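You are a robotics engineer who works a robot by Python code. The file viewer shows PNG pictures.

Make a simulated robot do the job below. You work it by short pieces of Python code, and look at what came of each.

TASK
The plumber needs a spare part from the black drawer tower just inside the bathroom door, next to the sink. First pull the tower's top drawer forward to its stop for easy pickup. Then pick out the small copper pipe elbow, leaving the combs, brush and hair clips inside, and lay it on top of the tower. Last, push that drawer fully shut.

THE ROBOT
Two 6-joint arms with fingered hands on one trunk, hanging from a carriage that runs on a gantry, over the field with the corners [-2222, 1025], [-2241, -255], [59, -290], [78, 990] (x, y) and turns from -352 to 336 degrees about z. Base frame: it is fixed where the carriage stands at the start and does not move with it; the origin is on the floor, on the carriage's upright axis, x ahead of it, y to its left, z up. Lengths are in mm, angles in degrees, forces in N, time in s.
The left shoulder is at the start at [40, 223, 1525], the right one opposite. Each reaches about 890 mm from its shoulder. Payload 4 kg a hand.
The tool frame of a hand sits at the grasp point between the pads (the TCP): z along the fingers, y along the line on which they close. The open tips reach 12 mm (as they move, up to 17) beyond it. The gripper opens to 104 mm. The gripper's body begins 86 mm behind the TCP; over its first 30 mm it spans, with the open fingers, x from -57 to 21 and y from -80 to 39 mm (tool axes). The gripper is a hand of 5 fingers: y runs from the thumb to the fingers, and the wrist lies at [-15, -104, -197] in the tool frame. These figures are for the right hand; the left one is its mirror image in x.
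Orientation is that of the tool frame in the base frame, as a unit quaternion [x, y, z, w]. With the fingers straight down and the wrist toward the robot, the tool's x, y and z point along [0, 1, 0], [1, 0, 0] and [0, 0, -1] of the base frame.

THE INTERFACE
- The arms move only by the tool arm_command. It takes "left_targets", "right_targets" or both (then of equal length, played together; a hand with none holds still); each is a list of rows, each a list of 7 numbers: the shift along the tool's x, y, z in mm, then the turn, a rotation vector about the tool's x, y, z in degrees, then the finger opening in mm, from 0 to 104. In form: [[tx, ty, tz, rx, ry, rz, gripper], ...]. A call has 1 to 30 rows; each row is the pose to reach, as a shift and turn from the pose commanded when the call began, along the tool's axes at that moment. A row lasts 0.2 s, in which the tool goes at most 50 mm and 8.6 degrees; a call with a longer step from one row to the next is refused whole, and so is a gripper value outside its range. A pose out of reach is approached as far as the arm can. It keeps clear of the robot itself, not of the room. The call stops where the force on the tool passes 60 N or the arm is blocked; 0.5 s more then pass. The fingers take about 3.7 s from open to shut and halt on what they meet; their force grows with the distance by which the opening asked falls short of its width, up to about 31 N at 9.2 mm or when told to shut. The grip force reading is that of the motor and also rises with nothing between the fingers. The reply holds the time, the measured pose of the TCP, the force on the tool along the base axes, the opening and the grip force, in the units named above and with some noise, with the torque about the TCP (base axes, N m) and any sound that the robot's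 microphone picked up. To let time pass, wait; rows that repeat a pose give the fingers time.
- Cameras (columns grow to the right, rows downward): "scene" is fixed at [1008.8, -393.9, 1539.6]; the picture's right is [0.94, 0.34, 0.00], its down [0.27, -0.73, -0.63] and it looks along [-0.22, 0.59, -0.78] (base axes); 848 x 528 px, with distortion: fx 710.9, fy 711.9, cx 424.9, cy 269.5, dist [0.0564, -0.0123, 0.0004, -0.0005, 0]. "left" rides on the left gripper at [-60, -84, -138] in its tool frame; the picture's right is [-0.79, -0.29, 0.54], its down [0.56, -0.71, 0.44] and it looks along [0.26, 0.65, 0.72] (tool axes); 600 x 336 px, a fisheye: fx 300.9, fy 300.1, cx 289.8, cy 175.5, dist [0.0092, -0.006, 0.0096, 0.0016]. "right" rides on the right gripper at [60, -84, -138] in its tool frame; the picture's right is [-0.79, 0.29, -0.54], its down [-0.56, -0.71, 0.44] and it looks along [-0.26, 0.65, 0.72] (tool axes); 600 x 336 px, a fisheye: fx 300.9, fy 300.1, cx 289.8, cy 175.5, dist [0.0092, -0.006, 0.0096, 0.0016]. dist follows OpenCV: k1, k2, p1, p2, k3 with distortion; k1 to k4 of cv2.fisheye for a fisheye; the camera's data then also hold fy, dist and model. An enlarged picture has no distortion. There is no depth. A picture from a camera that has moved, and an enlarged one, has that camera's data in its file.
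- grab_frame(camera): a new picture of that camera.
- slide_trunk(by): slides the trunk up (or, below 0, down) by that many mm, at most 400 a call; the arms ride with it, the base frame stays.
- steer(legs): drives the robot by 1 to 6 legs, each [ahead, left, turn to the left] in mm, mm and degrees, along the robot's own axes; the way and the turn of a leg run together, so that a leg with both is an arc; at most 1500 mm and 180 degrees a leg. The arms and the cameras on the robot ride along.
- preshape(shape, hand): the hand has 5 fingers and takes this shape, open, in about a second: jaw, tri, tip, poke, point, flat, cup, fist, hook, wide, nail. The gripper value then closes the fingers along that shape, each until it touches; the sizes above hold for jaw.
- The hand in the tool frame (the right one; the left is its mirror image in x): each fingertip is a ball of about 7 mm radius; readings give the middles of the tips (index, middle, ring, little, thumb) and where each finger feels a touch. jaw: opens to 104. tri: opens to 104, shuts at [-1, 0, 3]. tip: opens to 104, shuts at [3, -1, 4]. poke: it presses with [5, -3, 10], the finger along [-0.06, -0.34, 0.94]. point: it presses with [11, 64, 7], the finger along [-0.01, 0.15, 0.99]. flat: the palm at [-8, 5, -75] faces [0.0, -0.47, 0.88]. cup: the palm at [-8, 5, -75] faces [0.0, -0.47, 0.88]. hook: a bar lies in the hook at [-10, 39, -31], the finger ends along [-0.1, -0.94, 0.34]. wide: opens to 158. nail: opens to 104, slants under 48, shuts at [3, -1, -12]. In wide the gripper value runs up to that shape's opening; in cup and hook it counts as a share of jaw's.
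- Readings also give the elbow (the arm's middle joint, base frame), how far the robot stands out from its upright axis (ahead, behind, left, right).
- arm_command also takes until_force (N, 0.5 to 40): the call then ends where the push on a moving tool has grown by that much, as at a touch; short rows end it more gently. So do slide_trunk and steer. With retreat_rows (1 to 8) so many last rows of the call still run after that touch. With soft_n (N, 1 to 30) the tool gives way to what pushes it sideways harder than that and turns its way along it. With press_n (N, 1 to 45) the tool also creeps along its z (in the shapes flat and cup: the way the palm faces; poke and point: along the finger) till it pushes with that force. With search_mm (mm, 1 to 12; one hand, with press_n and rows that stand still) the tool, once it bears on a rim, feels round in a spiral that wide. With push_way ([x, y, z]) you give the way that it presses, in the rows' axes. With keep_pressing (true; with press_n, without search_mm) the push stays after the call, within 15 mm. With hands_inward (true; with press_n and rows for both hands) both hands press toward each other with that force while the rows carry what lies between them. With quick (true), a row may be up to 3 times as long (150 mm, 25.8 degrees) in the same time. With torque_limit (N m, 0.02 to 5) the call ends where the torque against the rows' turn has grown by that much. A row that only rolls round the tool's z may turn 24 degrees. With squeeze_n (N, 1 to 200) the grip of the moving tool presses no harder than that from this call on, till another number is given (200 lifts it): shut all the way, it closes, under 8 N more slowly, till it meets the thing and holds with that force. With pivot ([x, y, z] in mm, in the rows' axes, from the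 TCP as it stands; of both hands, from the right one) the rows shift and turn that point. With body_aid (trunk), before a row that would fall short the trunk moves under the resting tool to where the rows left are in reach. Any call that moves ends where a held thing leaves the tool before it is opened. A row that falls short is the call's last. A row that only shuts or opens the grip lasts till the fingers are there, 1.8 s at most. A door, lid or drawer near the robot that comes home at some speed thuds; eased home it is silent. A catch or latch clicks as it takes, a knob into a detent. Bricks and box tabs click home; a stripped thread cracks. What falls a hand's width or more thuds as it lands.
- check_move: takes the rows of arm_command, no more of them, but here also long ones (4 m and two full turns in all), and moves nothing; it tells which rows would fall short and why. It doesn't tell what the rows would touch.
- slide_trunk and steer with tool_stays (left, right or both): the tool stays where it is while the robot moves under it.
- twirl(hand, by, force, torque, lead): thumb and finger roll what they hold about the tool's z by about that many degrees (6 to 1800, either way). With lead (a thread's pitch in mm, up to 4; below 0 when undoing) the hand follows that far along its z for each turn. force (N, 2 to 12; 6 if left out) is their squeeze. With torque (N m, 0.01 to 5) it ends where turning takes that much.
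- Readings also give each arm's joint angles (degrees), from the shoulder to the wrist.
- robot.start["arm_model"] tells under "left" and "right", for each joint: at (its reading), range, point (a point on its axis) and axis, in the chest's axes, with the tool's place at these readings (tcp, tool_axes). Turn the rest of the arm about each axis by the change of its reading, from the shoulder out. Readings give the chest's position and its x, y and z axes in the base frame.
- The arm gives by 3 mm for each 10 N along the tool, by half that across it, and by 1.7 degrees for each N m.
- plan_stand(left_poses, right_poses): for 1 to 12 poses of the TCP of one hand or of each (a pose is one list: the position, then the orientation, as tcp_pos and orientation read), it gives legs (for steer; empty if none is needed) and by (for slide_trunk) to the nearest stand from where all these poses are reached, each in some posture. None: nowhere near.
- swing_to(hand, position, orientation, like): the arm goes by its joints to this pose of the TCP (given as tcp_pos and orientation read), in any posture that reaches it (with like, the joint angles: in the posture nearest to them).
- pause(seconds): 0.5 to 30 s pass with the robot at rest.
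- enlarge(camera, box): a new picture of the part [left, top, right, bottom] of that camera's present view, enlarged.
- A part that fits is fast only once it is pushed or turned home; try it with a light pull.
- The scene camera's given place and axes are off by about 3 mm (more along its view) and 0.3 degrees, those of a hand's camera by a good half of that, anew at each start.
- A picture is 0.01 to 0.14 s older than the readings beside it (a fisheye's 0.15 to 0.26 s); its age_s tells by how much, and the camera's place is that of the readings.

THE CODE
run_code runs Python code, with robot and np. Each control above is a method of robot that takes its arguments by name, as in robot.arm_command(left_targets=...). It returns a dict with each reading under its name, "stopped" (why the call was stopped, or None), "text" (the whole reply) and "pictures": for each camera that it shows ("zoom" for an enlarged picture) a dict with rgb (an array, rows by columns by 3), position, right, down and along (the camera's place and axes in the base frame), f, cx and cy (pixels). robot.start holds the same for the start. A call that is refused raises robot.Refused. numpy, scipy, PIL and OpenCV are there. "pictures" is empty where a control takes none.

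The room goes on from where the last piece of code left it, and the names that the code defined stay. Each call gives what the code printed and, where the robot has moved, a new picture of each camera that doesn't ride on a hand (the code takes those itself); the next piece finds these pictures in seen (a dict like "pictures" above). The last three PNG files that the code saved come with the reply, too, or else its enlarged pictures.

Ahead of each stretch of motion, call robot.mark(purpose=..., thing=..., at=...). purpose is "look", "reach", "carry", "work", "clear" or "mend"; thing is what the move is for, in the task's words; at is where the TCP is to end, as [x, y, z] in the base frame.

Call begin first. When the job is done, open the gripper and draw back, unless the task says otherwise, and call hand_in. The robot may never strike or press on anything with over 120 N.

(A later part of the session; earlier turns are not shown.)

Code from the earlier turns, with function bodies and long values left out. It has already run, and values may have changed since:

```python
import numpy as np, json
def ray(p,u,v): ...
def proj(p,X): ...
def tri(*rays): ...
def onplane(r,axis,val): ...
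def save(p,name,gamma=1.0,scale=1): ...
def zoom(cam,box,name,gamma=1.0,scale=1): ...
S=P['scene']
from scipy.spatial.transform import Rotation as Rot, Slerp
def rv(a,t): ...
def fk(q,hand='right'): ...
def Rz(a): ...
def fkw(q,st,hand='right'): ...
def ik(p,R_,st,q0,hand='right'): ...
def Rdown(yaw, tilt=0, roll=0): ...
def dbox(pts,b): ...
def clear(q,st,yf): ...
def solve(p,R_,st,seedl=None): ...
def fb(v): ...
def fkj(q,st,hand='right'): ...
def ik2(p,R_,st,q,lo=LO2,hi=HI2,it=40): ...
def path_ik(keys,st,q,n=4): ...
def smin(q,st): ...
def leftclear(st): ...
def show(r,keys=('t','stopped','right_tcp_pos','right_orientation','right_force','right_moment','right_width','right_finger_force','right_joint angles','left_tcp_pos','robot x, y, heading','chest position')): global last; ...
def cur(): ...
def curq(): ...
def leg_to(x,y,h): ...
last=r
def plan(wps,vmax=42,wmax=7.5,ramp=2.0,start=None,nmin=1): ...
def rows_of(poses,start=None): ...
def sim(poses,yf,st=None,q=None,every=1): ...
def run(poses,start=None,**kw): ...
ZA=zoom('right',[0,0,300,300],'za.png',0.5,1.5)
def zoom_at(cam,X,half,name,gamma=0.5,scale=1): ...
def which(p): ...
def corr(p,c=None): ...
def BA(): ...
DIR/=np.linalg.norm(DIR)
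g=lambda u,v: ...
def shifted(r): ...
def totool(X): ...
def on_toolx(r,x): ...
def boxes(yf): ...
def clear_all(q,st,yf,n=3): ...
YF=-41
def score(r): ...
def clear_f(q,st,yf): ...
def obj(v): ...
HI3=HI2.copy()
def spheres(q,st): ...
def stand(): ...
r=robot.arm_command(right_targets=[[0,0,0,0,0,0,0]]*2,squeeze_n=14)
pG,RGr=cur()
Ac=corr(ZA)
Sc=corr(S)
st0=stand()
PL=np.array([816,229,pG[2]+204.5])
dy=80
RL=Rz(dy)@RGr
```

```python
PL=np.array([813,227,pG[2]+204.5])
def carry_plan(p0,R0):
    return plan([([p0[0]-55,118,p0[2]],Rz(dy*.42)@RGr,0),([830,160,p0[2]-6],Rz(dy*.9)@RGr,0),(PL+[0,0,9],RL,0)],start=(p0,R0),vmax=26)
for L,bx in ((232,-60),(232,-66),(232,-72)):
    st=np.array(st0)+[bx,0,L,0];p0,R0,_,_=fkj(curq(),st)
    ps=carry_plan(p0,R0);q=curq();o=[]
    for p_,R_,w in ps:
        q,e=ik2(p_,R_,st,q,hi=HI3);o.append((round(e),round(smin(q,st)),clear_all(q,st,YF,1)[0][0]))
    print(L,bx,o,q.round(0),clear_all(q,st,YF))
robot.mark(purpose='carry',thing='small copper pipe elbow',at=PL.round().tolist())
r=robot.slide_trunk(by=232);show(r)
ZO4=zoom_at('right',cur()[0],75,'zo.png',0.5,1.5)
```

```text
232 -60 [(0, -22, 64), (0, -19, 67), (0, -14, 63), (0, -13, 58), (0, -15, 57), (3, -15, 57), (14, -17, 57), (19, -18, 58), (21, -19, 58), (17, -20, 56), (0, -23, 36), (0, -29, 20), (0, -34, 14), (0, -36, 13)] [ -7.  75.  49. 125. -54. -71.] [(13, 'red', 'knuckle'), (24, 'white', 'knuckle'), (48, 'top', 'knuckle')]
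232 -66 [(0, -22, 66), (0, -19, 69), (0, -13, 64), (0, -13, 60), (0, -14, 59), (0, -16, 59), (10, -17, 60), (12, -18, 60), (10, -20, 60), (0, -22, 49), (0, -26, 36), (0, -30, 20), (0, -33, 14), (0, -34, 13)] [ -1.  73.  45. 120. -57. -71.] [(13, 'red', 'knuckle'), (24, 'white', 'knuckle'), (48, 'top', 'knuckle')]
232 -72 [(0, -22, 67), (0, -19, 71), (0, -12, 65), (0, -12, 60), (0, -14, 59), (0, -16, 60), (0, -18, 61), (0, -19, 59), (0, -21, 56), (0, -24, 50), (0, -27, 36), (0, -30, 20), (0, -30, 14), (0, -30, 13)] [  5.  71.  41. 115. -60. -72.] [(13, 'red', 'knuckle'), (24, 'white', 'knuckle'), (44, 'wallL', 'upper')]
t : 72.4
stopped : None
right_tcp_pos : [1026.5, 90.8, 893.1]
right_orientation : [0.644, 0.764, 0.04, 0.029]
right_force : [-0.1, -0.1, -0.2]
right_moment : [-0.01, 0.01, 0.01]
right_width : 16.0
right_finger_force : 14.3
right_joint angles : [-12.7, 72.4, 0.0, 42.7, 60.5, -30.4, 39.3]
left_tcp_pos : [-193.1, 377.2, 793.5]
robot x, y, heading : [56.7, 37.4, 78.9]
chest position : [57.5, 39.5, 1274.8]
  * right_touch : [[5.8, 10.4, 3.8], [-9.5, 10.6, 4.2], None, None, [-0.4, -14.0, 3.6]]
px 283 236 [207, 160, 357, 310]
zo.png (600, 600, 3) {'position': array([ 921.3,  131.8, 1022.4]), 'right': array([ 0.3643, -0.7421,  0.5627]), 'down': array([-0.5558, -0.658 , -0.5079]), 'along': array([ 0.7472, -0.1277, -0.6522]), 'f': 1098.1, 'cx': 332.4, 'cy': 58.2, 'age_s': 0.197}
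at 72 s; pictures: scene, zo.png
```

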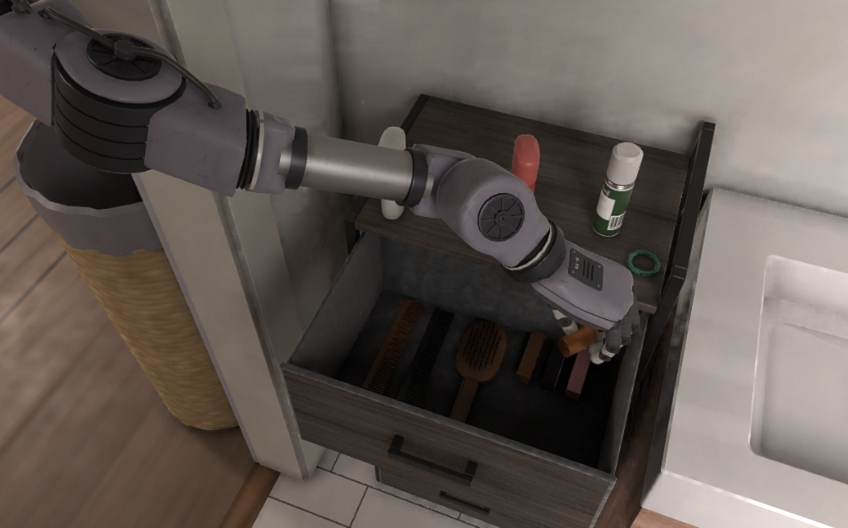

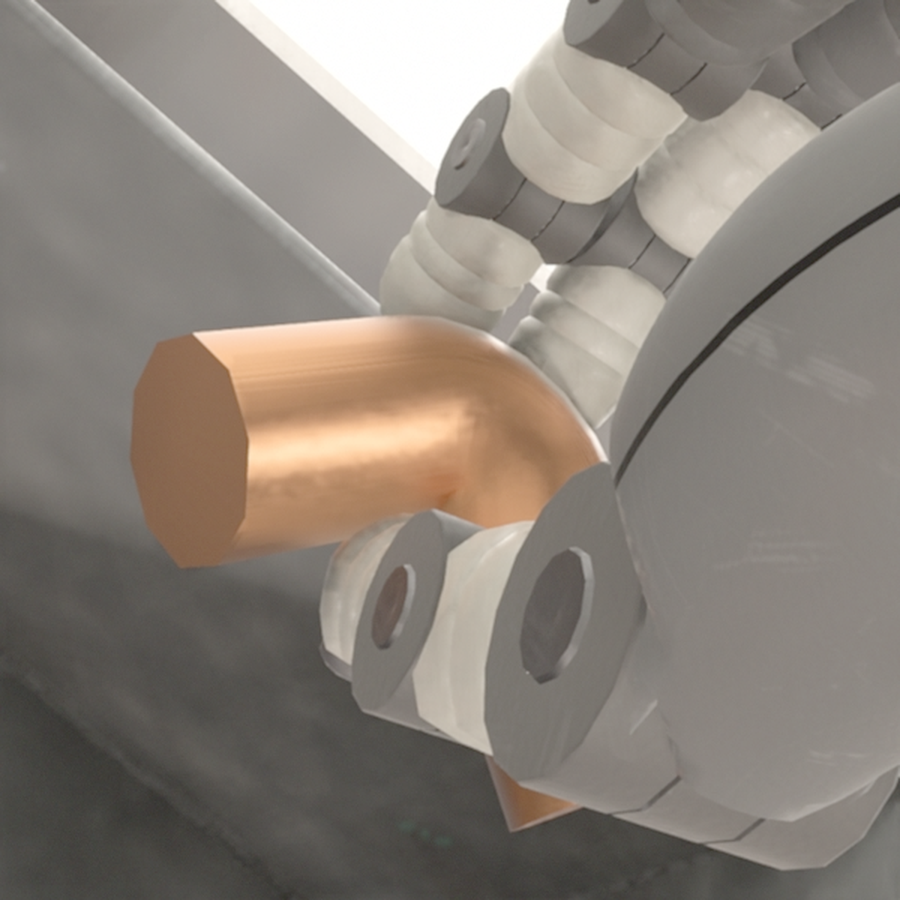

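```python
x,y,h=last['robot x, y, heading']
r=robot.steer(legs=[leg_to(x-73,y-8,h)]);show(r)
p0,R0=cur();ps=carry_plan(p0,R0);q=curq();st=stand();print(st)
for p_,R_,w in ps:
    q,e=ik2(p_,R_,st,q,hi=HI3);print(p_.round(0),q.round(0),round(e),round(smin(q,st)),clear_all(q,st,YF,2))
print(robot.check_move(right_targets=rows_of(ps))['text'])
```

```text
t : 73.8
stopped : None
right_tcp_pos : [955.6, 84.0, 894.4]
right_orientation : [0.643, 0.764, 0.041, 0.032]
right_force : [0.0, -0.1, -0.9]
right_moment : [0.03, 0.03, -0.02]
right_width : 16.0
right_finger_force : 13.8
right_joint angles : [-13.3, 72.6, 0.0, 43.1, 60.2, -30.1, 40.1]
left_tcp_pos : [-265.2, 367.4, 793.7]
robot x, y, heading : [-9.7, 30.8, 78.9]
chest position : [-13.7, 29.8, 1274.3]
  * right_touch : [[5.1, 11.3, 5.1], [-8.8, 8.9, 3.7], None, None, [0.7, -13.2, 3.1]]
[-13.7, 29.8, 1274.3, 79.01817469867348]
[951.  87. 894.] [-19.  75.  46.  65. -27.  40.] 0 -22 [(74, 'wallL', 'upper'), (98, 'top', 'knuckle')]
[941.  93. 894.] [-32.  79.  51.  77. -20.  36.] 0 -18 [(77, 'wallL', 'upper'), (91, 'top', 'knuckle')]
[929. 101. 894.] [-44.  86.  53. 103. -12.  18.] 0 -11 [(71, 'wallL', 'upper'), (84, 'top', 'knuckle')]
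[916. 108. 894.] [-44.  88.  50. 135. -15. -17.] 0 -12 [(66, 'wallL', 'upper'), (78, 'top', 'knuckle')]
[904. 116. 894.] [-42.  88.  47. 150. -21. -38.] 0 -14 [(65, 'wallL', 'upper'), (74, 'top', 'knuckle')]
[891. 123. 894.] [-40.  88.  45. 158. -27. -52.] 0 -16 [(66, 'wallL', 'upper'), (70, 'top', 'knuckle')]
[878. 129. 894.] [-39.  87.  43. 161. -32. -62.] 0 -17 [(63, 'red', 'knuckle'), (67, 'wallL', 'upper')]
[865. 135. 893.] [-36.  86.  42. 160. -38. -68.] 0 -19 [(59, 'red', 'knuckle'), (66, 'top', 'knuckle')]
[851. 141. 892.] [-32.  85.  42. 157. -43. -73.] 0 -22 [(56, 'red', 'knuckle'), (64, 'top', 'knuckle')]
[837. 151. 890.] [-25.  83.  42. 150. -49. -76.] 0 -24 [(49, 'red', 'knuckle'), (57, 'white', 'knuckle')]
[825. 171. 886.] [-17.  80.  43. 140. -53. -76.] 0 -27 [(36, 'red', 'knuckle'), (38, 'white', 'knuckle')]
[818. 195. 882.] [ -7.  76.  43. 128. -56. -73.] 0 -30 [(20, 'red', 'knuckle'), (30, 'white', 'knuckle')]
[814. 217. 878.] [  2.  73.  43. 118. -59. -71.] 0 -31 [(14, 'red', 'knuckle'), (26, 'white', 'knuckle')]
[813. 227. 876.] [  6.  71.  42. 114. -60. -71.] 0 -31 [(13, 'red', 'knuckle'), (24, 'white', 'knuckle')]
every row is in reach
right fingertips at the last pose, as now bent (base frame): [[805.0, 242.0, 873.0], [822.0, 241.0, 873.0], [839.0, 235.0, 876.0], [857.0, 235.0, 888.0], [811.0, 208.0, 871.0]]
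at 74 s; pictures: scene
```

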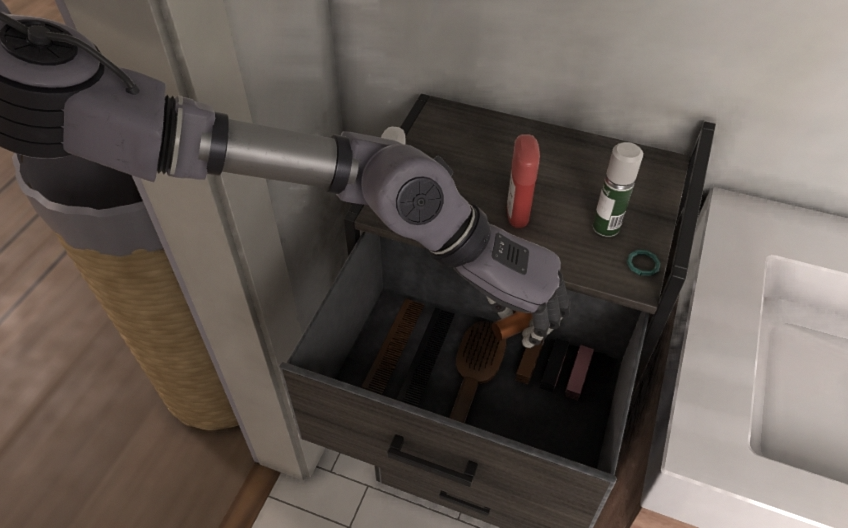

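```python
ps=plan([([925,132,p0[2]],Rz(dy*.42)@RGr,0),([838,170,p0[2]-6],Rz(dy*.9)@RGr,0),(PL+[0,0,9],RL,0)],vmax=26)
q=curq();good=True
for p_,R_,w in ps:
    q,e=ik2(p_,R_,st,q,hi=HI3);c=clear_all(q,st,YF,2);print(p_.round(0),q.round(0),round(e),round(smin(q,st)),c)
    good&=e<1 and smin(q,st)<-18 and c[0][0]>=11
cm=robot.check_move(right_targets=rows_of(ps))['text'];print(good,cm)
if good and 'every row is in reach' in cm:
    r=run(ps)
    ZQ=zoom('scene',[340,100,580,260],'zq.png',0.6,1.5)
    ZR=zoom_at('right',cur()[0],150,'zr.png',0.6,1.5)
```

```text
[955.  89. 894.] [-13.  73.  43.  63. -29.  35.] 0 -22 [(70, 'wallL', 'upper'), (97, 'top', 'knuckle')]
[951.  99. 894.] [-12.  74.  43.  72. -28.  22.] 0 -22 [(68, 'wallL', 'upper'), (88, 'top', 'knuckle')]
[945. 110. 894.] [-11.  74.  42.  84. -28.   7.] 0 -21 [(67, 'wallL', 'upper'), (80, 'top', 'knuckle')]
[937. 120. 894.] [ -8.  75.  40.  94. -31. -10.] 0 -21 [(64, 'wallL', 'upper'), (74, 'top', 'knuckle')]
[928. 129. 894.] [ -4.  75.  37. 102. -35. -25.] 0 -19 [(60, 'wallL', 'upper'), (70, 'top', 'knuckle')]
[918. 137. 894.] [  0.  74.  34. 107. -40. -38.] 0 -17 [(56, 'wallL', 'upper'), (59, 'red', 'knuckle')]
[905. 142. 894.] [  1.  75.  33. 113. -44. -48.] 0 -17 [(50, 'red', 'knuckle'), (56, 'wallL', 'upper')]
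[889. 147. 893.] [ -1.  75.  33. 118. -48. -57.] 0 -18 [(44, 'red', 'knuckle'), (57, 'wallL', 'upper')]
[871. 153. 892.] [ -4.  76.  35. 125. -51. -64.] 0 -21 [(40, 'red', 'knuckle'), (60, 'wallL', 'upper')]
[852. 160. 890.] [ -7.  77.  37. 129. -54. -70.] 0 -23 [(36, 'red', 'knuckle'), (62, 'wallL', 'upper')]
[834. 175. 887.] [ -8.  77.  40. 130. -56. -73.] 0 -26 [(27, 'red', 'knuckle'), (47, 'white', 'knuckle')]
[823. 197. 883.] [ -3.  75.  41. 124. -58. -73.] 0 -29 [(15, 'red', 'knuckle'), (35, 'white', 'knuckle')]
[816. 218. 878.] [  3.  72.  42. 117. -60. -71.] 0 -30 [(13, 'red', 'knuckle'), (28, 'white', 'knuckle')]
[813. 227. 876.] [  6.  71.  42. 113. -60. -71.] 0 -31 [(12, 'red', 'knuckle'), (25, 'white', 'knuckle')]
False every row is in reach
right fingertips at the last pose, as now bent (base frame): [[805.0, 242.0, 873.0], [822.0, 241.0, 873.0], [839.0, 235.0, 876.0], [857.0, 235.0, 888.0], [811.0, 208.0, 871.0]]
at 74 s; pictures: scene
```

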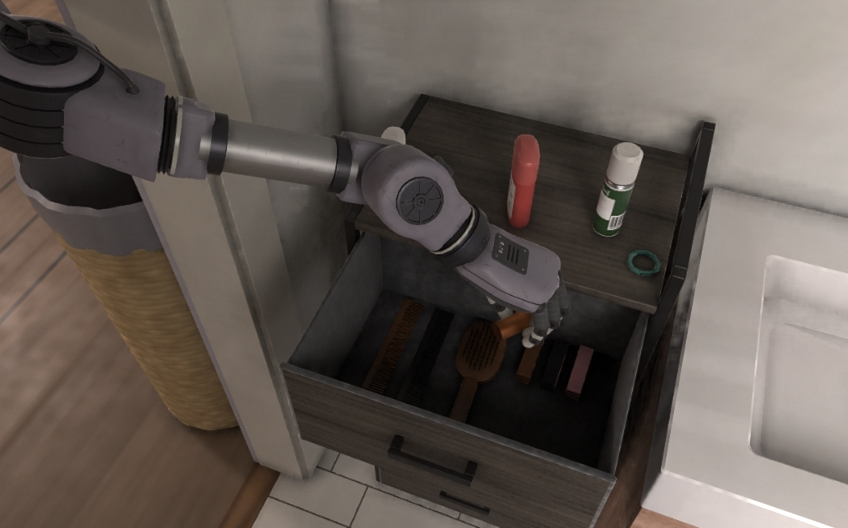

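```python
ps=plan([([920,129,p0[2]],Rz(dy*.42)@RGr,0),([833,167,p0[2]-6],Rz(dy*.9)@RGr,0),(PL+[0,0,9],RL,0)],vmax=26)
q=curq();good=True;o=[]
for p_,R_,w in ps:
    q,e=ik2(p_,R_,st,q,hi=HI3);c=clear_all(q,st,YF,2);o.append((round(smin(q,st)),c[0][0]))
    good&=e<1 and smin(q,st)<-16 and c[0][0]>=11
cm=robot.check_move(right_targets=rows_of(ps))['text'];print(good,o,cm)
if good and 'every row is in reach' in cm:
    r=run(ps)
    ZQ=zoom('scene',[340,100,580,260],'zq.png',0.6,1.5)
    ZR=zoom_at('right',cur()[0],150,'zr.png',0.6,1.5)
```

```text
True [(-22, 71), (-22, 71), (-22, 71), (-22, 69), (-22, 67), (-22, 61), (-22, 53), (-23, 47), (-24, 45), (-25, 42), (-27, 32), (-30, 18), (-31, 13), (-31, 13)] every row is in reach
right fingertips at the last pose, as now bent (base frame): [[805.0, 242.0, 873.0], [822.0, 241.0, 873.0], [839.0, 235.0, 876.0], [857.0, 235.0, 888.0], [811.0, 208.0, 871.0]]
t : 77.1
stopped : None
right_tcp_pos : [811.7, 227.4, 874.3]
right_orientation : [0.003, 0.999, 0.049, -0.003]
right_force : [-0.6, 0.2, 0.9]
right_moment : [-0.01, 0.01, 0.0]
right_width : 16.0
right_finger_force : 13.9
right_joint angles : [6.1, 70.6, 0.0, 41.4, 113.2, -60.4, -71.1]
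left_tcp_pos : [-265.7, 367.4, 794.0]
robot x, y, heading : [-10.0, 30.7, 78.9]
chest position : [-14.2, 29.7, 1274.3]
  * right_touch : [[5.1, 10.6, 4.6], [-8.7, 10.2, 3.9], None, None, [-0.5, -12.8, 2.2]]
  * right joints allow a turn about the tool's z of : [30.0, 0.0]
zq.png (527, 848, 3) {'position': array([1008.8, -393.9, 1539.6]), 'right': array([0.9395, 0.3425, 0.    ]), 'down': array([ 0.2655, -0.7284, -0.6316]), 'along': array([-0.2163,  0.5934, -0.7753]), 'f': 2351.8, 'cx': 308.3, 'cy': 558.2, 'age_s': 0.099}
px 285 238 [134, 87, 434, 336]
zr.png (600, 600, 3) {'position': array([ 751.1,  131.3, 1003.4]), 'right': array([0.7939, 0.2281, 0.5636]), 'down': array([ 0.5509, -0.6624, -0.5078]), 'along': array([ 0.2574,  0.7137, -0.6515]), 'f': 493.9, 'cx': 313.8, 'cy': 220.1, 'age_s': 0.184}
at 77 s; pictures: scene, zq.png, zr.png
```

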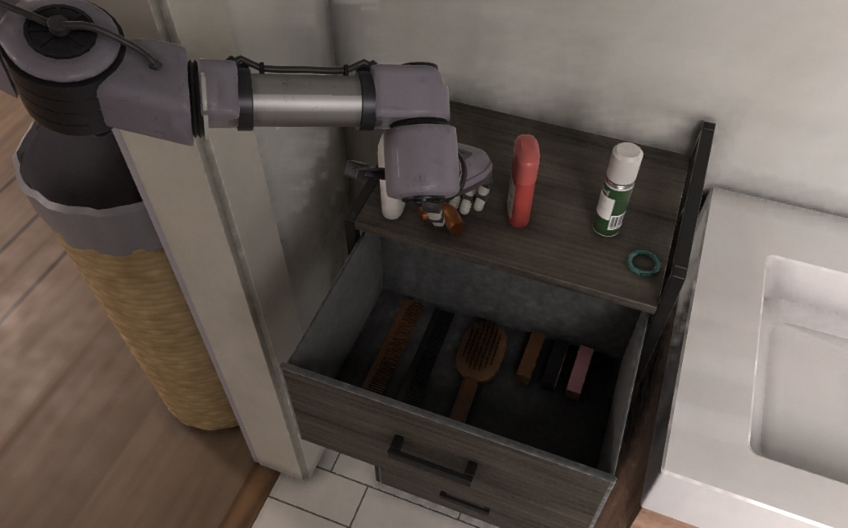

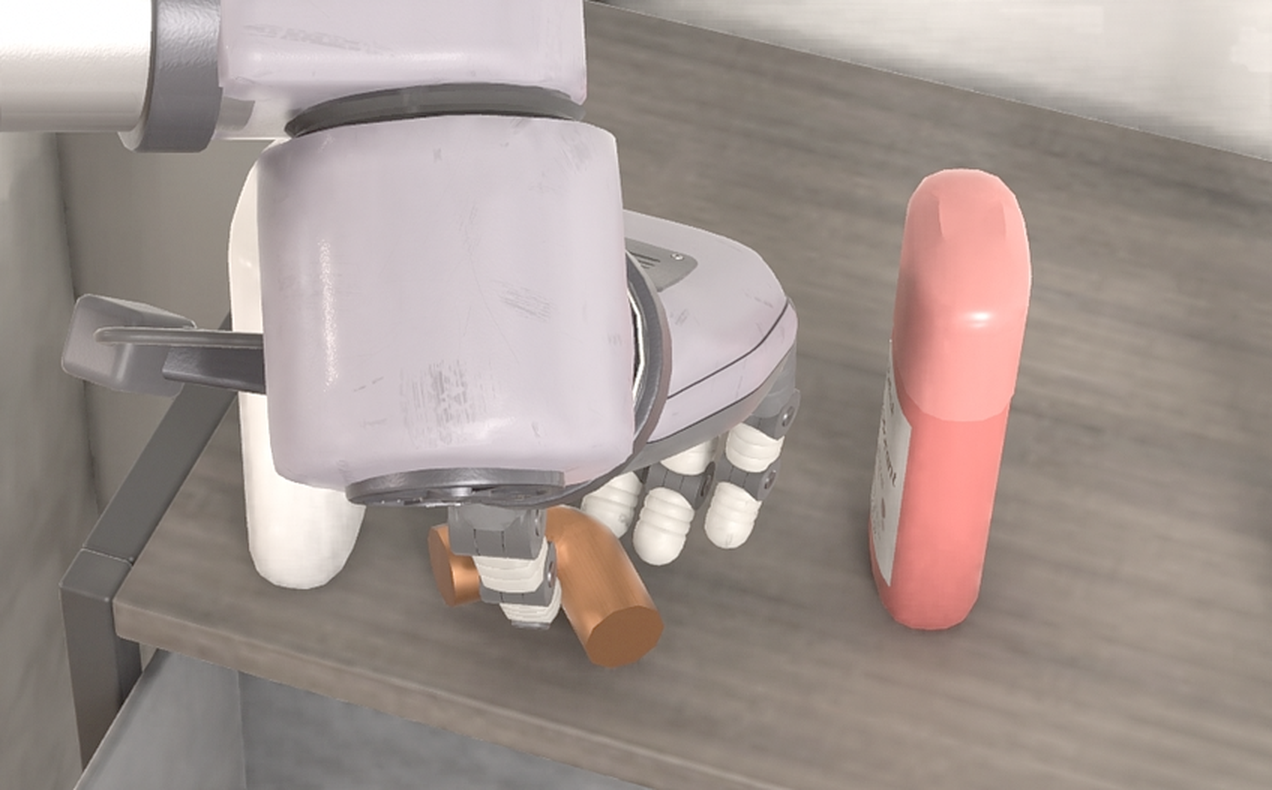

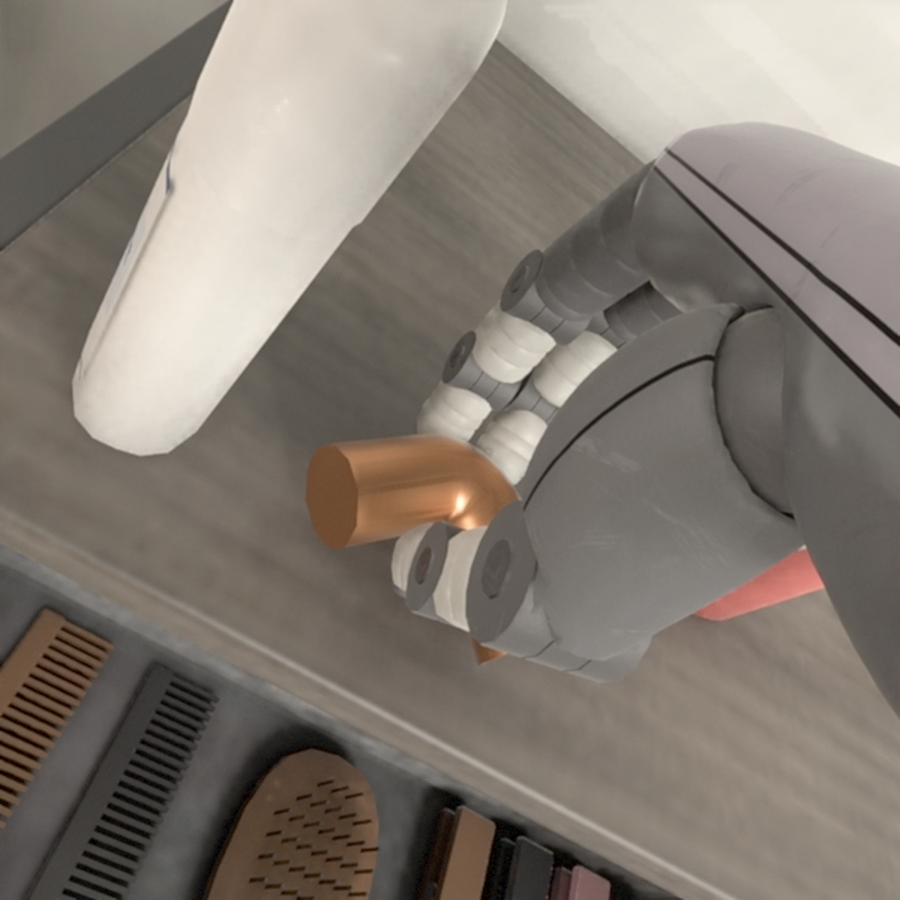

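```python
p,R_=cur()
ps=[(np.array(a,float),R_,0) for a in ([812,231,873.5],[812.5,235.5,872.5],[813,238,870.5],[813,238.5,868],[813,238.5,865.5],[813,238.5,863],[813,238.5,860.5])]
sim(ps,YF,every=3)
cm=robot.check_move(right_targets=rows_of(ps))['text'];print(cm)
if 'every row is in reach' in cm:
    robot.mark(purpose='carry',thing='small copper pipe elbow',at=[813,238,866])
    r=run(ps,until_force=2.5)
    ZR=zoom_at('right',cur()[0],90,'zr.png',0.6,1.3)
    ZQ=zoom('scene',[380,160,520,250],'zq.png',0.6,1.2)
```

```text
0 [812. 231. 874.] [  7.  70.  42. 112. -60. -71.] 0 (14, 'red', 'knuckle') -31
3 [813. 238. 868.] [ 13.  68.  38. 107. -62. -71.] 0 (13, 'red', 'knuckle') -27
6 [813. 238. 860.] [ 16.  66.  35. 104. -63. -73.] 0 (13, 'red', 'knuckle') -23
every row is in reach
right fingertips at the last pose, as now bent (base frame): [[807.0, 254.0, 860.0], [824.0, 253.0, 859.0], [841.0, 246.0, 863.0], [859.0, 246.0, 875.0], [814.0, 221.0, 857.0]]
t : 78.9
stopped : stopped in row 7 (right hand): the force on the tool changed by as much as was asked; the commanded pose now lies on the row's line, as far along as the tool got
right_tcp_pos : [813.5, 237.1, 867.3]
right_orientation : [0.004, 0.999, 0.049, -0.004]
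right_force : [-0.5, 0.0, 1.2]
right_moment : [0.02, 0.04, 0.0]
right_width : 16.5
right_finger_force : 14.7
right_joint angles : [13.3, 67.6, 0.0, 37.5, 106.4, -62.7, -71.7]
left_tcp_pos : [-265.6, 367.3, 793.8]
robot x, y, heading : [-10.0, 30.7, 78.9]
chest position : [-14.1, 29.8, 1274.2]
  * right_touch : [[5.2, 9.8, 4.1], [-9.0, 8.8, 3.8], None, None, [0.2, -14.4, 2.6]]
  * right joints allow a turn about the tool's z of : [40.0, 0.0]
  * stopped in row 7 (right hand) : the force on the tool changed by as much as was asked; the commanded pose now lies on the row's line, as far along as the tool got
px 285 239 [194, 149, 374, 329]
zr.png (600, 600, 3) {'position': array([752.2, 141.5, 997.4]), 'right': array([0.7941, 0.2278, 0.5635]), 'down': array([ 0.5505, -0.6627, -0.5078]), 'along': array([ 0.2577,  0.7135, -0.6517]), 'f': 885.9, 'cx': 320.4, 'cy': 82.8, 'age_s': 0.208}
zq.png (527, 848, 3) {'position': array([1008.8, -393.9, 1539.6]), 'right': array([0.9395, 0.3425, 0.    ]), 'down': array([ 0.2655, -0.7284, -0.6316]), 'along': array([-0.2163,  0.5934, -0.7753]), 'f': 4172.5, 'cx': 276.8, 'cy': 640.8, 'age_s': 0.123}
at 79 s; pictures: scene, zr.png, zq.png
```

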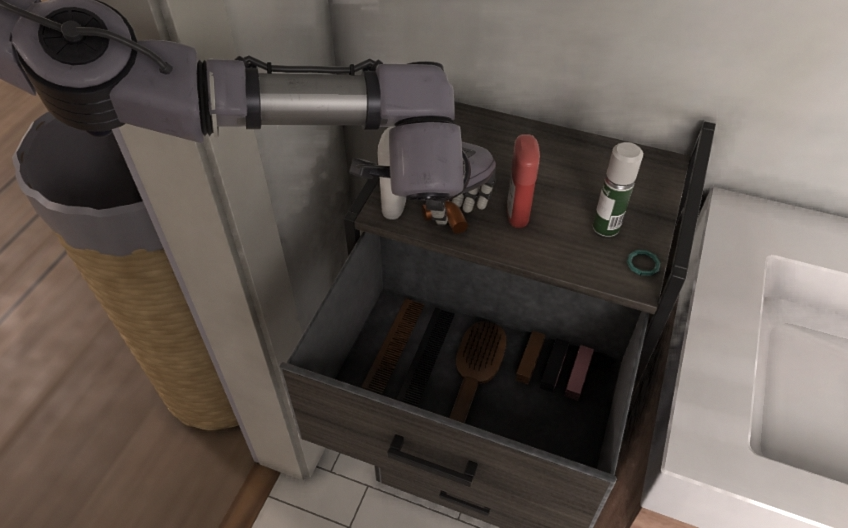

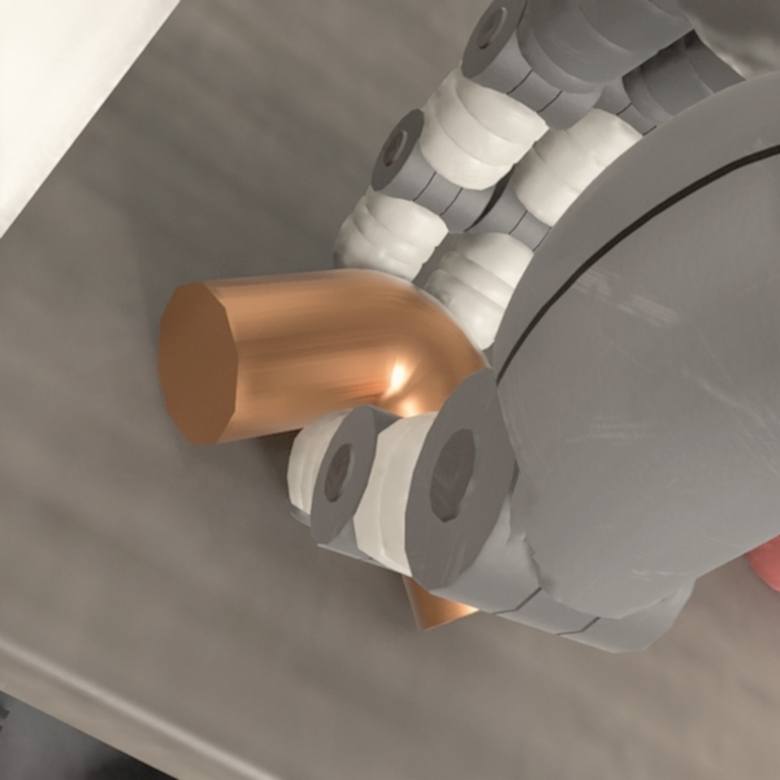

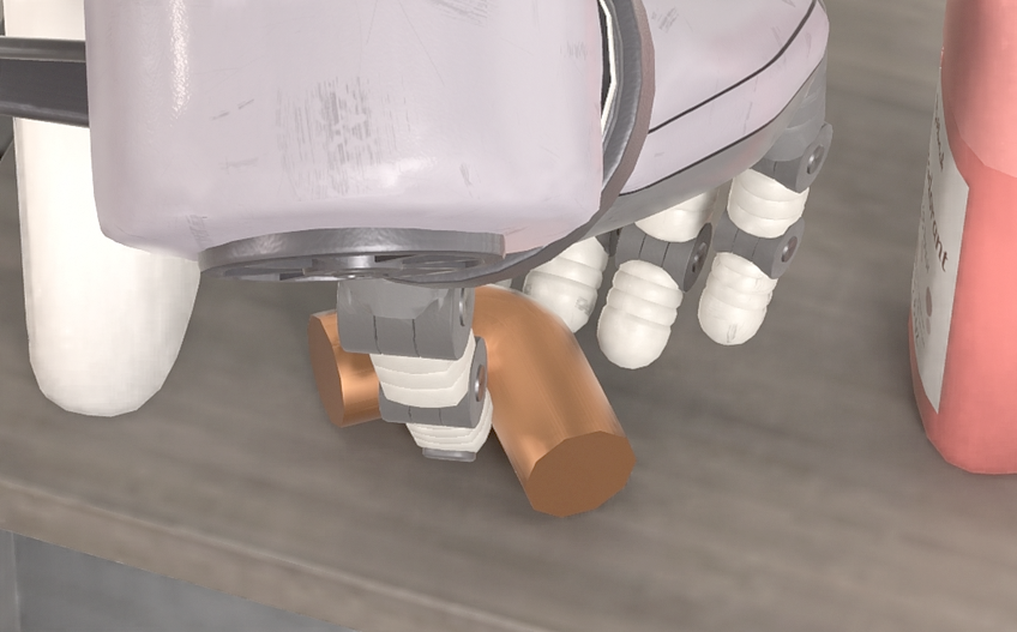

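```python
p,R_=cur();st=stand();pPlace=p.copy()
plan.w=36
pre=[(p,R_,36),(p+[0,0,9],R_,36),(p+[0,-1,20],R_,36)]
psR=pre+plan([(p+[0,-12,30],R_,36),(p+[3,-48,32],R_,36)],start=(pre[-1][0],R_),vmax=18,ramp=1)
qR=sim(psR,YF)
pr=psR[-1][0]
for h in (52,56,60,64,68):
  for cx in (58,):
    for ty in (-125,-160):
        rel=Rz(h-st[3])@(pr-np.array(st[:3]));s2=[cx,ty-rel[1],st[2],h];p2,R2,_,_=fkj(qR,s2);yaw2=90+h-st[3]
        for mode in ('handle','face'):
            if mode=='handle':
                s3=list(s2);s3[2]-=p2[2]-731;Rp=Rdown(72,10);keys=[([890,-108,731],Rp,36),([893,112,731],Rp,36)]
            else:
                s3=list(s2);s3[2]-=p2[2]-785;Rp=Rdown(68,30);keys=[([885,-74,785],Rp,36),([888,146,785],Rp,36)]
            p3=fkj(qR,s3)[0];q=qR.copy();o=[]
            for p_,Rr,w in plan(keys,start=(p3,R2),vmax=40):
                q,e=ik2(p_,Rr,s3,q,hi=HI3);o.append(round(smin(q,s3)) if e<1 else 'X')
            print(h,np.round(s3),p2.round(0),mode,o)
```

```text
0 [814. 237. 867.] [ 13.  68.  37. 106. -63. -72.] 0 (12, 'red', 'knuckle') -26
1 [814. 237. 876.] [ 10.  69.  40. 109. -62. -70.] 0 (12, 'red', 'knuckle') -29
2 [814. 236. 887.] [  7.  71.  43. 112. -61. -68.] 0 (12, 'red', 'knuckle') -32
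3 [814. 229. 896.] [  1.  74.  45. 118. -59. -68.] 0 (12, 'red', 'knuckle') -32
4 [814. 215. 898.] [ -4.  77.  46. 125. -58. -71.] 0 (16, 'red', 'knuckle') -31
5 [815. 200. 899.] [ -8.  78.  45. 130. -57. -74.] 0 (18, 'red', 'knuckle') -29
6 [816. 189. 899.] [-11.  79.  44. 134. -58. -76.] 0 (24, 'red', 'knuckle') -28
52 [  58.  110. 1106.   52.] [ 870. -125.  899.] handle [-24, 'X', 'X', -20, -35, -45, -52, -58, -60]
52 [  58.  110. 1160.   52.] [ 870. -125.  899.] face [-27, -22, 'X', 'X', 'X', -30, -44, -53, -61, -67, -70]
52 [  58.   75. 1106.   52.] [ 870. -160.  899.] handle [-27, 'X', -19, -35, -44, -52, -58, -62, -63]
52 [  58.   75. 1160.   52.] [ 870. -160.  899.] face [-28, -27, -18, 'X', -28, -43, -52, -60, -67, -71, -72]
56 [  58.   53. 1106.   56.] [ 885. -125.  899.] handle [-27, -26, -35, -43, -50, -57, -63, -64]
56 [  58.   53. 1160.   56.] [ 885. -125.  899.] face [-28, -28, -26, -24, -36, -44, -49, -55, -61, -69, -71]
56 [  58.   18. 1106.   56.] [ 885. -160.  899.] handle [-29, -32, -38, -45, -52, -58, -63, -66, -67]
56 [  58.   18. 1160.   56.] [ 885. -160.  899.] face [-28, -30, -32, -36, -43, -48, -54, -60, -69, -70, -69]
60 [  58.   -5. 1106.   60.] [ 895. -125.  899.] handle [-28, -31, -36, -43, -52, -60, -65, -66]
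60 [  58.   -5. 1160.   60.] [ 895. -125.  899.] face [-28, -29, 'X', 'X', 'X', 'X', -45, -49, -55, -61, -62]
60 [  58.  -40. 1106.   60.] [ 895. -160.  899.] handle [-29, -32, -37, -44, -52, -61, -66, -68, -67]
60 [  58.  -40. 1160.   60.] [ 895. -160.  899.] face [-28, -30, 'X', 'X', 'X', -45, -48, -54, -60, -62, -63]
64 [  58.  -64. 1106.   64.] [ 902. -125.  899.] handle [-26, -24, -29, -39, -51, -61, -65, -66]
64 [  58.  -64. 1160.   64.] [ 902. -125.  899.] face [-28, -28, 'X', 'X', 'X', 'X', 'X', -43, -48, -54, -56]
64 [  58.  -99. 1106.   64.] [ 902. -160.  899.] handle [-28, -25, -30, -40, -52, -62, -66, -66, -65]
64 [  58.  -99. 1160.   64.] [ 902. -160.  899.] face [-28, -28, 'X', 'X', 'X', 'X', -42, -47, -53, -57, -58]
68 [  58. -123. 1106.   68.] [ 904. -125.  899.] handle [-25, 'X', -22, -34, -50, -61, -64, -63]
68 [  58. -123. 1160.   68.] [ 904. -125.  899.] face [-27, 'X', 'X', 'X', 'X', 'X', 'X', -38, -43, -49, -52]
68 [  58. -158. 1106.   68.] [ 904. -160.  899.] handle [-27, 'X', -25, -38, -53, -62, -64, -61, -57]
68 [  58. -158. 1160.   68.] [ 904. -160.  899.] face [-28, 'X', 'X', 'X', 'X', 'X', -37, -41, -49, -53, -54]
at 79 s; pictures: none, as the robot has not moved
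```

```python
robot.mark(purpose='clear',thing='small copper pipe elbow',at=pr.round().tolist())
r=run(psR)
ZR=zoom_at('right',[813,225,863],110,'zr.png',0.6,1.3)
print('left clear',leftclear([58,15,1160,56.5]))
```

```text
t : 81.8
stopped : None
right_tcp_pos : [817.1, 189.7, 900.6]
right_orientation : [0.004, 0.999, 0.05, -0.003]
right_force : [0.4, -0.3, -0.2]
right_moment : [0.0, -0.04, 0.0]
right_width : 37.5
right_finger_force : 0.1
right_joint angles : [-11.0, 79.6, 0.0, 43.8, 134.0, -57.6, -76.1]
left_tcp_pos : [-266.4, 369.6, 793.6]
robot x, y, heading : [-10.0, 30.7, 78.9]
chest position : [-14.2, 29.7, 1274.3]
  * right joints allow a turn about the tool's z of : [0.0, 0.0]
px 265 215 [154, 104, 374, 324]
zr.png (600, 600, 3) {'position': array([ 755.5,   93.3, 1028.8]), 'right': array([0.7935, 0.2267, 0.5648]), 'down': array([ 0.5508, -0.6622, -0.508 ]), 'along': array([ 0.2588,  0.7141, -0.6504]), 'f': 710.9, 'cx': 377.1, 'cy': 185.6, 'age_s': 0.187}
left clear 88
at 82 s; pictures: scene, zr.png
```

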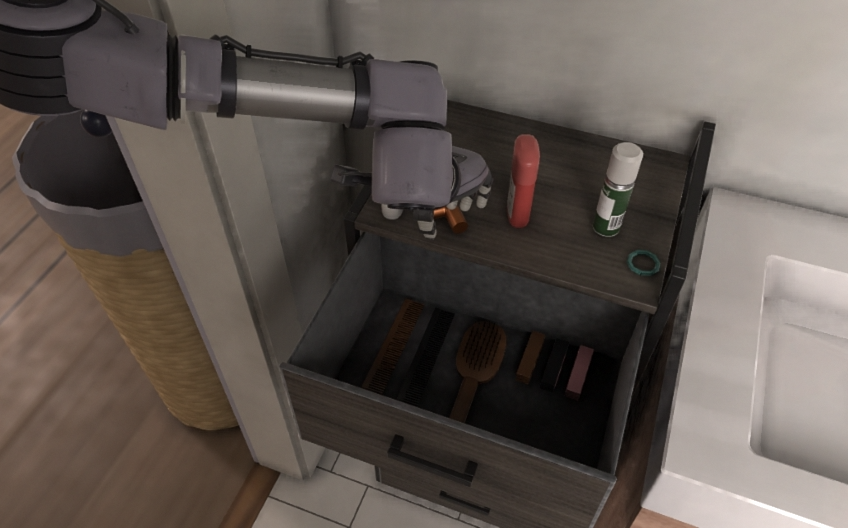

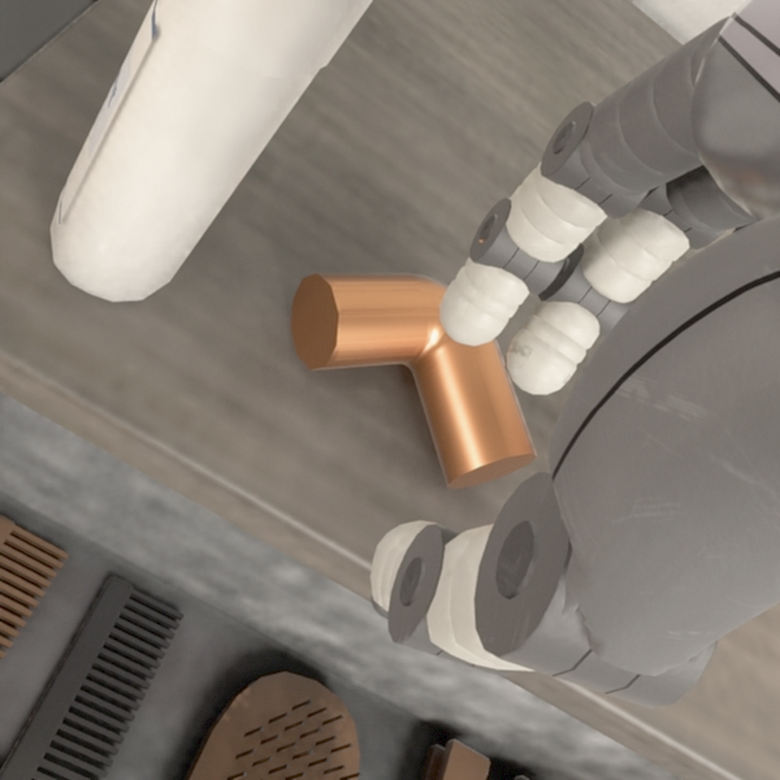

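```python
robot.mark(purpose='reach',thing="the tower's top drawer",at=[888,-74,785])
r=robot.steer(legs=[leg_to(59,15,56.5)]);show(r)
if not r['stopped'] and cur()[0][1]<-120:
    r=robot.slide_trunk(by=float(round(785-cur()[0][2])));show(r)
p3,R2=cur();s3=stand();print(s3,(fkj(curq(),s3)[0]-p3).round(1))
Rp=Rdown(70,30)
ps1=plan([([888,-76,785],Rp,30)],vmax=22)
q=sim(ps1,YF)
for y in np.linspace(-76,150,6):
    q,e=ik2(np.array([888+(y+76)*.014,y,785]),Rp,s3,q,hi=HI3);print(round(y),q.round(0),round(e),round(smin(q,s3)),clear_all(q,s3,max(YF,y+29),4))
print(robot.check_move(right_targets=rows_of(ps1+[(np.array([891,152,785.]),Rp,30)]))['text'])
```

```text
t : 83.6
stopped : None
right_tcp_pos : [885.3, -145.8, 900.8]
right_orientation : [0.193, 0.98, 0.05, 0.007]
right_force : [0.6, -0.7, -0.9]
right_moment : [0.03, -0.01, 0.01]
right_width : 37.6
right_finger_force : 0.1
right_joint angles : [-10.8, 79.5, 0.0, 43.7, 133.8, -57.8, -76.0]
left_tcp_pos : [-53.8, 423.0, 792.7]
robot x, y, heading : [53.7, 14.6, 57.4]
chest position : [55.2, 15.3, 1274.6]
t : 85.6
stopped : None
right_tcp_pos : [886.8, -146.9, 786.2]
right_orientation : [0.193, 0.98, 0.05, 0.007]
right_force : [0.3, -0.1, -0.3]
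right_moment : [0.0, -0.01, -0.02]
right_width : 37.6
right_finger_force : 0.1
right_joint angles : [-11.0, 79.6, 0.0, 43.8, 134.0, -57.8, -76.0]
left_tcp_pos : [-51.7, 423.3, 677.7]
robot x, y, heading : [54.0, 14.6, 57.4]
chest position : [54.6, 15.3, 1159.5]
[54.6, 15.3, 1159.5, 57.11880893750814] [-1.9  0.6 -0.3]
0 [ 887. -139.  786.] [-10.  79.  43. 136. -58. -78.] 0 (52, 'dF', 'knuckle') -28
1 [ 887. -121.  786.] [ -8.  77.  41. 142. -58. -84.] 0 (38, 'dF', 'knuckle') -30
2 [ 888. -102.  785.] [ -5.  75.  39. 147. -60. -89.] 0 (23, 'dF', 'knuckle') -32
3 [888. -84. 785.] [ -1.  72.  36. 149. -62. -94.] 0 (10, 'dF', 'knuckle') -31
4 [888. -76. 785.] [  1.  71.  33. 149. -64. -96.] 0 (4, 'dF', 'knuckle') -30
-76 [  1.  71.  33. 149. -64. -96.] 0 -30 [(4, 'dF', 'knuckle'), (145, 'dL', 'cam'), (151, 'dR', 'knuckle'), (178, 'wallL', 'upper')]
-31 [ -1.  71.  43. 149. -55. -92.] 0 -42 [(-1, 'dF', 'knuckle'), (140, 'dL', 'cam'), (149, 'dR', 'knuckle'), (179, 'wallL', 'upper')]
14 [  1.  69.  50. 143. -49. -86.] 0 -51 [(-1, 'dF', 'knuckle'), (135, 'top', 'knuckle'), (141, 'dL', 'cam'), (148, 'dR', 'knuckle')]
60 [  6.  65.  55. 132. -45. -79.] 0 -59 [(-1, 'dF', 'knuckle'), (89, 'top', 'knuckle'), (141, 'dL', 'cam'), (147, 'dR', 'knuckle')]
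105 [ 12.  60.  58. 119. -43. -71.] 0 -67 [(-1, 'dF', 'knuckle'), (44, 'top', 'knuckle'), (104, 'red', 'knuckle'), (135, 'white', 'knuckle')]
150 [ 18.  55.  59. 107. -43. -64.] 0 -67 [(-1, 'dF', 'knuckle'), (-1, 'top', 'knuckle'), (60, 'red', 'knuckle'), (111, 'white', 'knuckle')]
every row is in reach
right fingertips at the last pose, as now bent (base frame): [[890.0, 178.0, 794.0], [907.0, 171.0, 792.0], [923.0, 163.0, 796.0], [941.0, 151.0, 806.0], [882.0, 133.0, 768.0]]
at 86 s; pictures: scene
```

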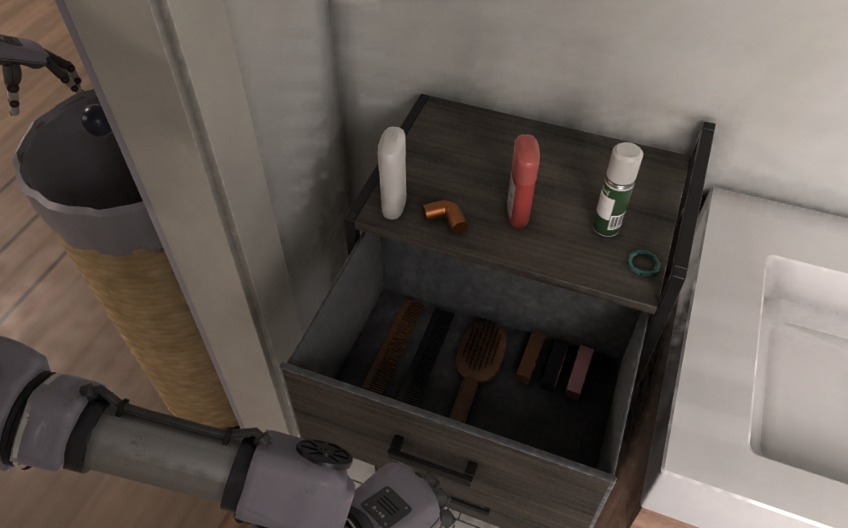

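```python
R38=Rdown(72,38);sl=Slerp([0,1],Rot.from_matrix([Rp,R38]))
ys=-76+np.cumsum([7,8,11,14,16,16,16,16,16,16,16,15,13,10,8,6])
ps2=[(np.array([888+(y+76)*.012,y,785-2*min(1,(y+76)/90)]),sl(min(1,(y+76)/90)).as_matrix(),30) for y in ys]
ps=ps1+ps2;q=curq();good=True
for p_,Rr,w in ps:
    q,e=ik2(p_,Rr,s3,q);good&=e<1 and smin(q,s3)<-20
cm=robot.check_move(right_targets=rows_of(ps))['text'];print(good,ys[-1],cm)
if good and 'every row is in reach' in cm:
    robot.mark(purpose='work',thing="the tower's top drawer",at=[891,145,783])
    r=run(ps,squeeze_n=200)
    if not r['stopped'] and abs(r['right_force'][1])<8:
        p,R_=cur()
        r=run([(p-DIR*d,R_,30) for d in np.arange(3,43,3)],until_force=9)
    p,R_=cur();print((p+np.array(last['right_fingertips'])@R_.T).round(1))
    ZS=zoom('right',[0,0,330,336],'zs.png',0.55,1.6)
    ZT=zoom('scene',[330,190,690,440],'zt.png',0.5,1.5)
```

```text
True 128 every row is in reach
right fingertips at the last pose, as now bent (base frame): [[888.0, 152.0, 795.0], [905.0, 146.0, 793.0], [922.0, 139.0, 796.0], [940.0, 126.0, 807.0], [883.0, 111.0, 763.0]]
t : 90.3
stopped : None
right_tcp_pos : [890.9, 127.3, 781.8]
right_orientation : [0.151, 0.933, 0.322, 0.049]
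right_force : [0.7, -2.6, 1.4]
right_moment : [0.06, 0.03, -0.02]
right_width : 30.9
right_finger_force : 0.0
right_joint angles : [18.1, 56.3, 0.0, 48.6, 128.6, -48.2, -85.3]
left_tcp_pos : [-53.1, 423.1, 677.6]
robot x, y, heading : [54.0, 14.6, 57.4]
chest position : [54.6, 14.9, 1159.5]
  * right_touch : [[11.7, 29.0, 6.0], [-8.1, 43.2, -2.0], None, None, None]
  * right joints allow a turn about the tool's z of : [20.0, -10.0]
t : 92.7
stopped : stopped in row 9 (right hand): the force on the tool changed by as much as was asked; the commanded pose now lies on the row's line, as far along as the tool got
right_tcp_pos : [889.0, 141.9, 781.7]
right_orientation : [0.153, 0.933, 0.321, 0.05]
right_force : [0.6, -8.2, -1.7]
right_moment : [0.1, 0.01, -0.09]
right_width : 30.4
right_finger_force : 0.2
right_joint angles : [19.0, 54.8, 0.0, 50.4, 125.3, -46.1, -82.9]
left_tcp_pos : [-53.0, 420.8, 677.1]
robot x, y, heading : [54.0, 14.6, 57.4]
chest position : [54.6, 12.7, 1158.7]
  * right_touch : [[11.9, 28.2, 6.2], [-8.2, 42.3, -2.4], None, None, None]
  * right joints allow a turn about the tool's z of : [20.0, -10.0]
  * heard : thud
  * stopped in row 9 (right hand) : the force on the tool changed by as much as was asked; the commanded pose now lies on the row's line, as far along as the tool got
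[[887.9 161.2 791.8]
 [904.9 157.4 791.7]
 [921.5 150.4 794.6]
 [937.9 137.2 805.3]
 [883.7 126.4 765.4]]
zs.png (600, 600, 3) {'position': array([782.3,  17.9, 838.1]), 'right': array([ 0.7163, -0.3522,  0.6024]), 'down': array([ 0.4333, -0.4521, -0.7796]), 'along': array([ 0.547 ,  0.8194, -0.1712]), 'f': 310.8, 'cx': 538.1, 'cy': 317.9, 'age_s': 0.213}
zt.png (527, 848, 3) {'position': array([1008.8, -393.9, 1539.6]), 'right': array([0.9395, 0.3425, 0.    ]), 'down': array([ 0.2655, -0.7284, -0.6316]), 'along': array([-0.2163,  0.5934, -0.7753]), 'f': 1505.0, 'cx': 245.6, 'cy': 167.7, 'age_s': 0.094}
at 93 s; pictures: scene, zs.png, zt.png
```

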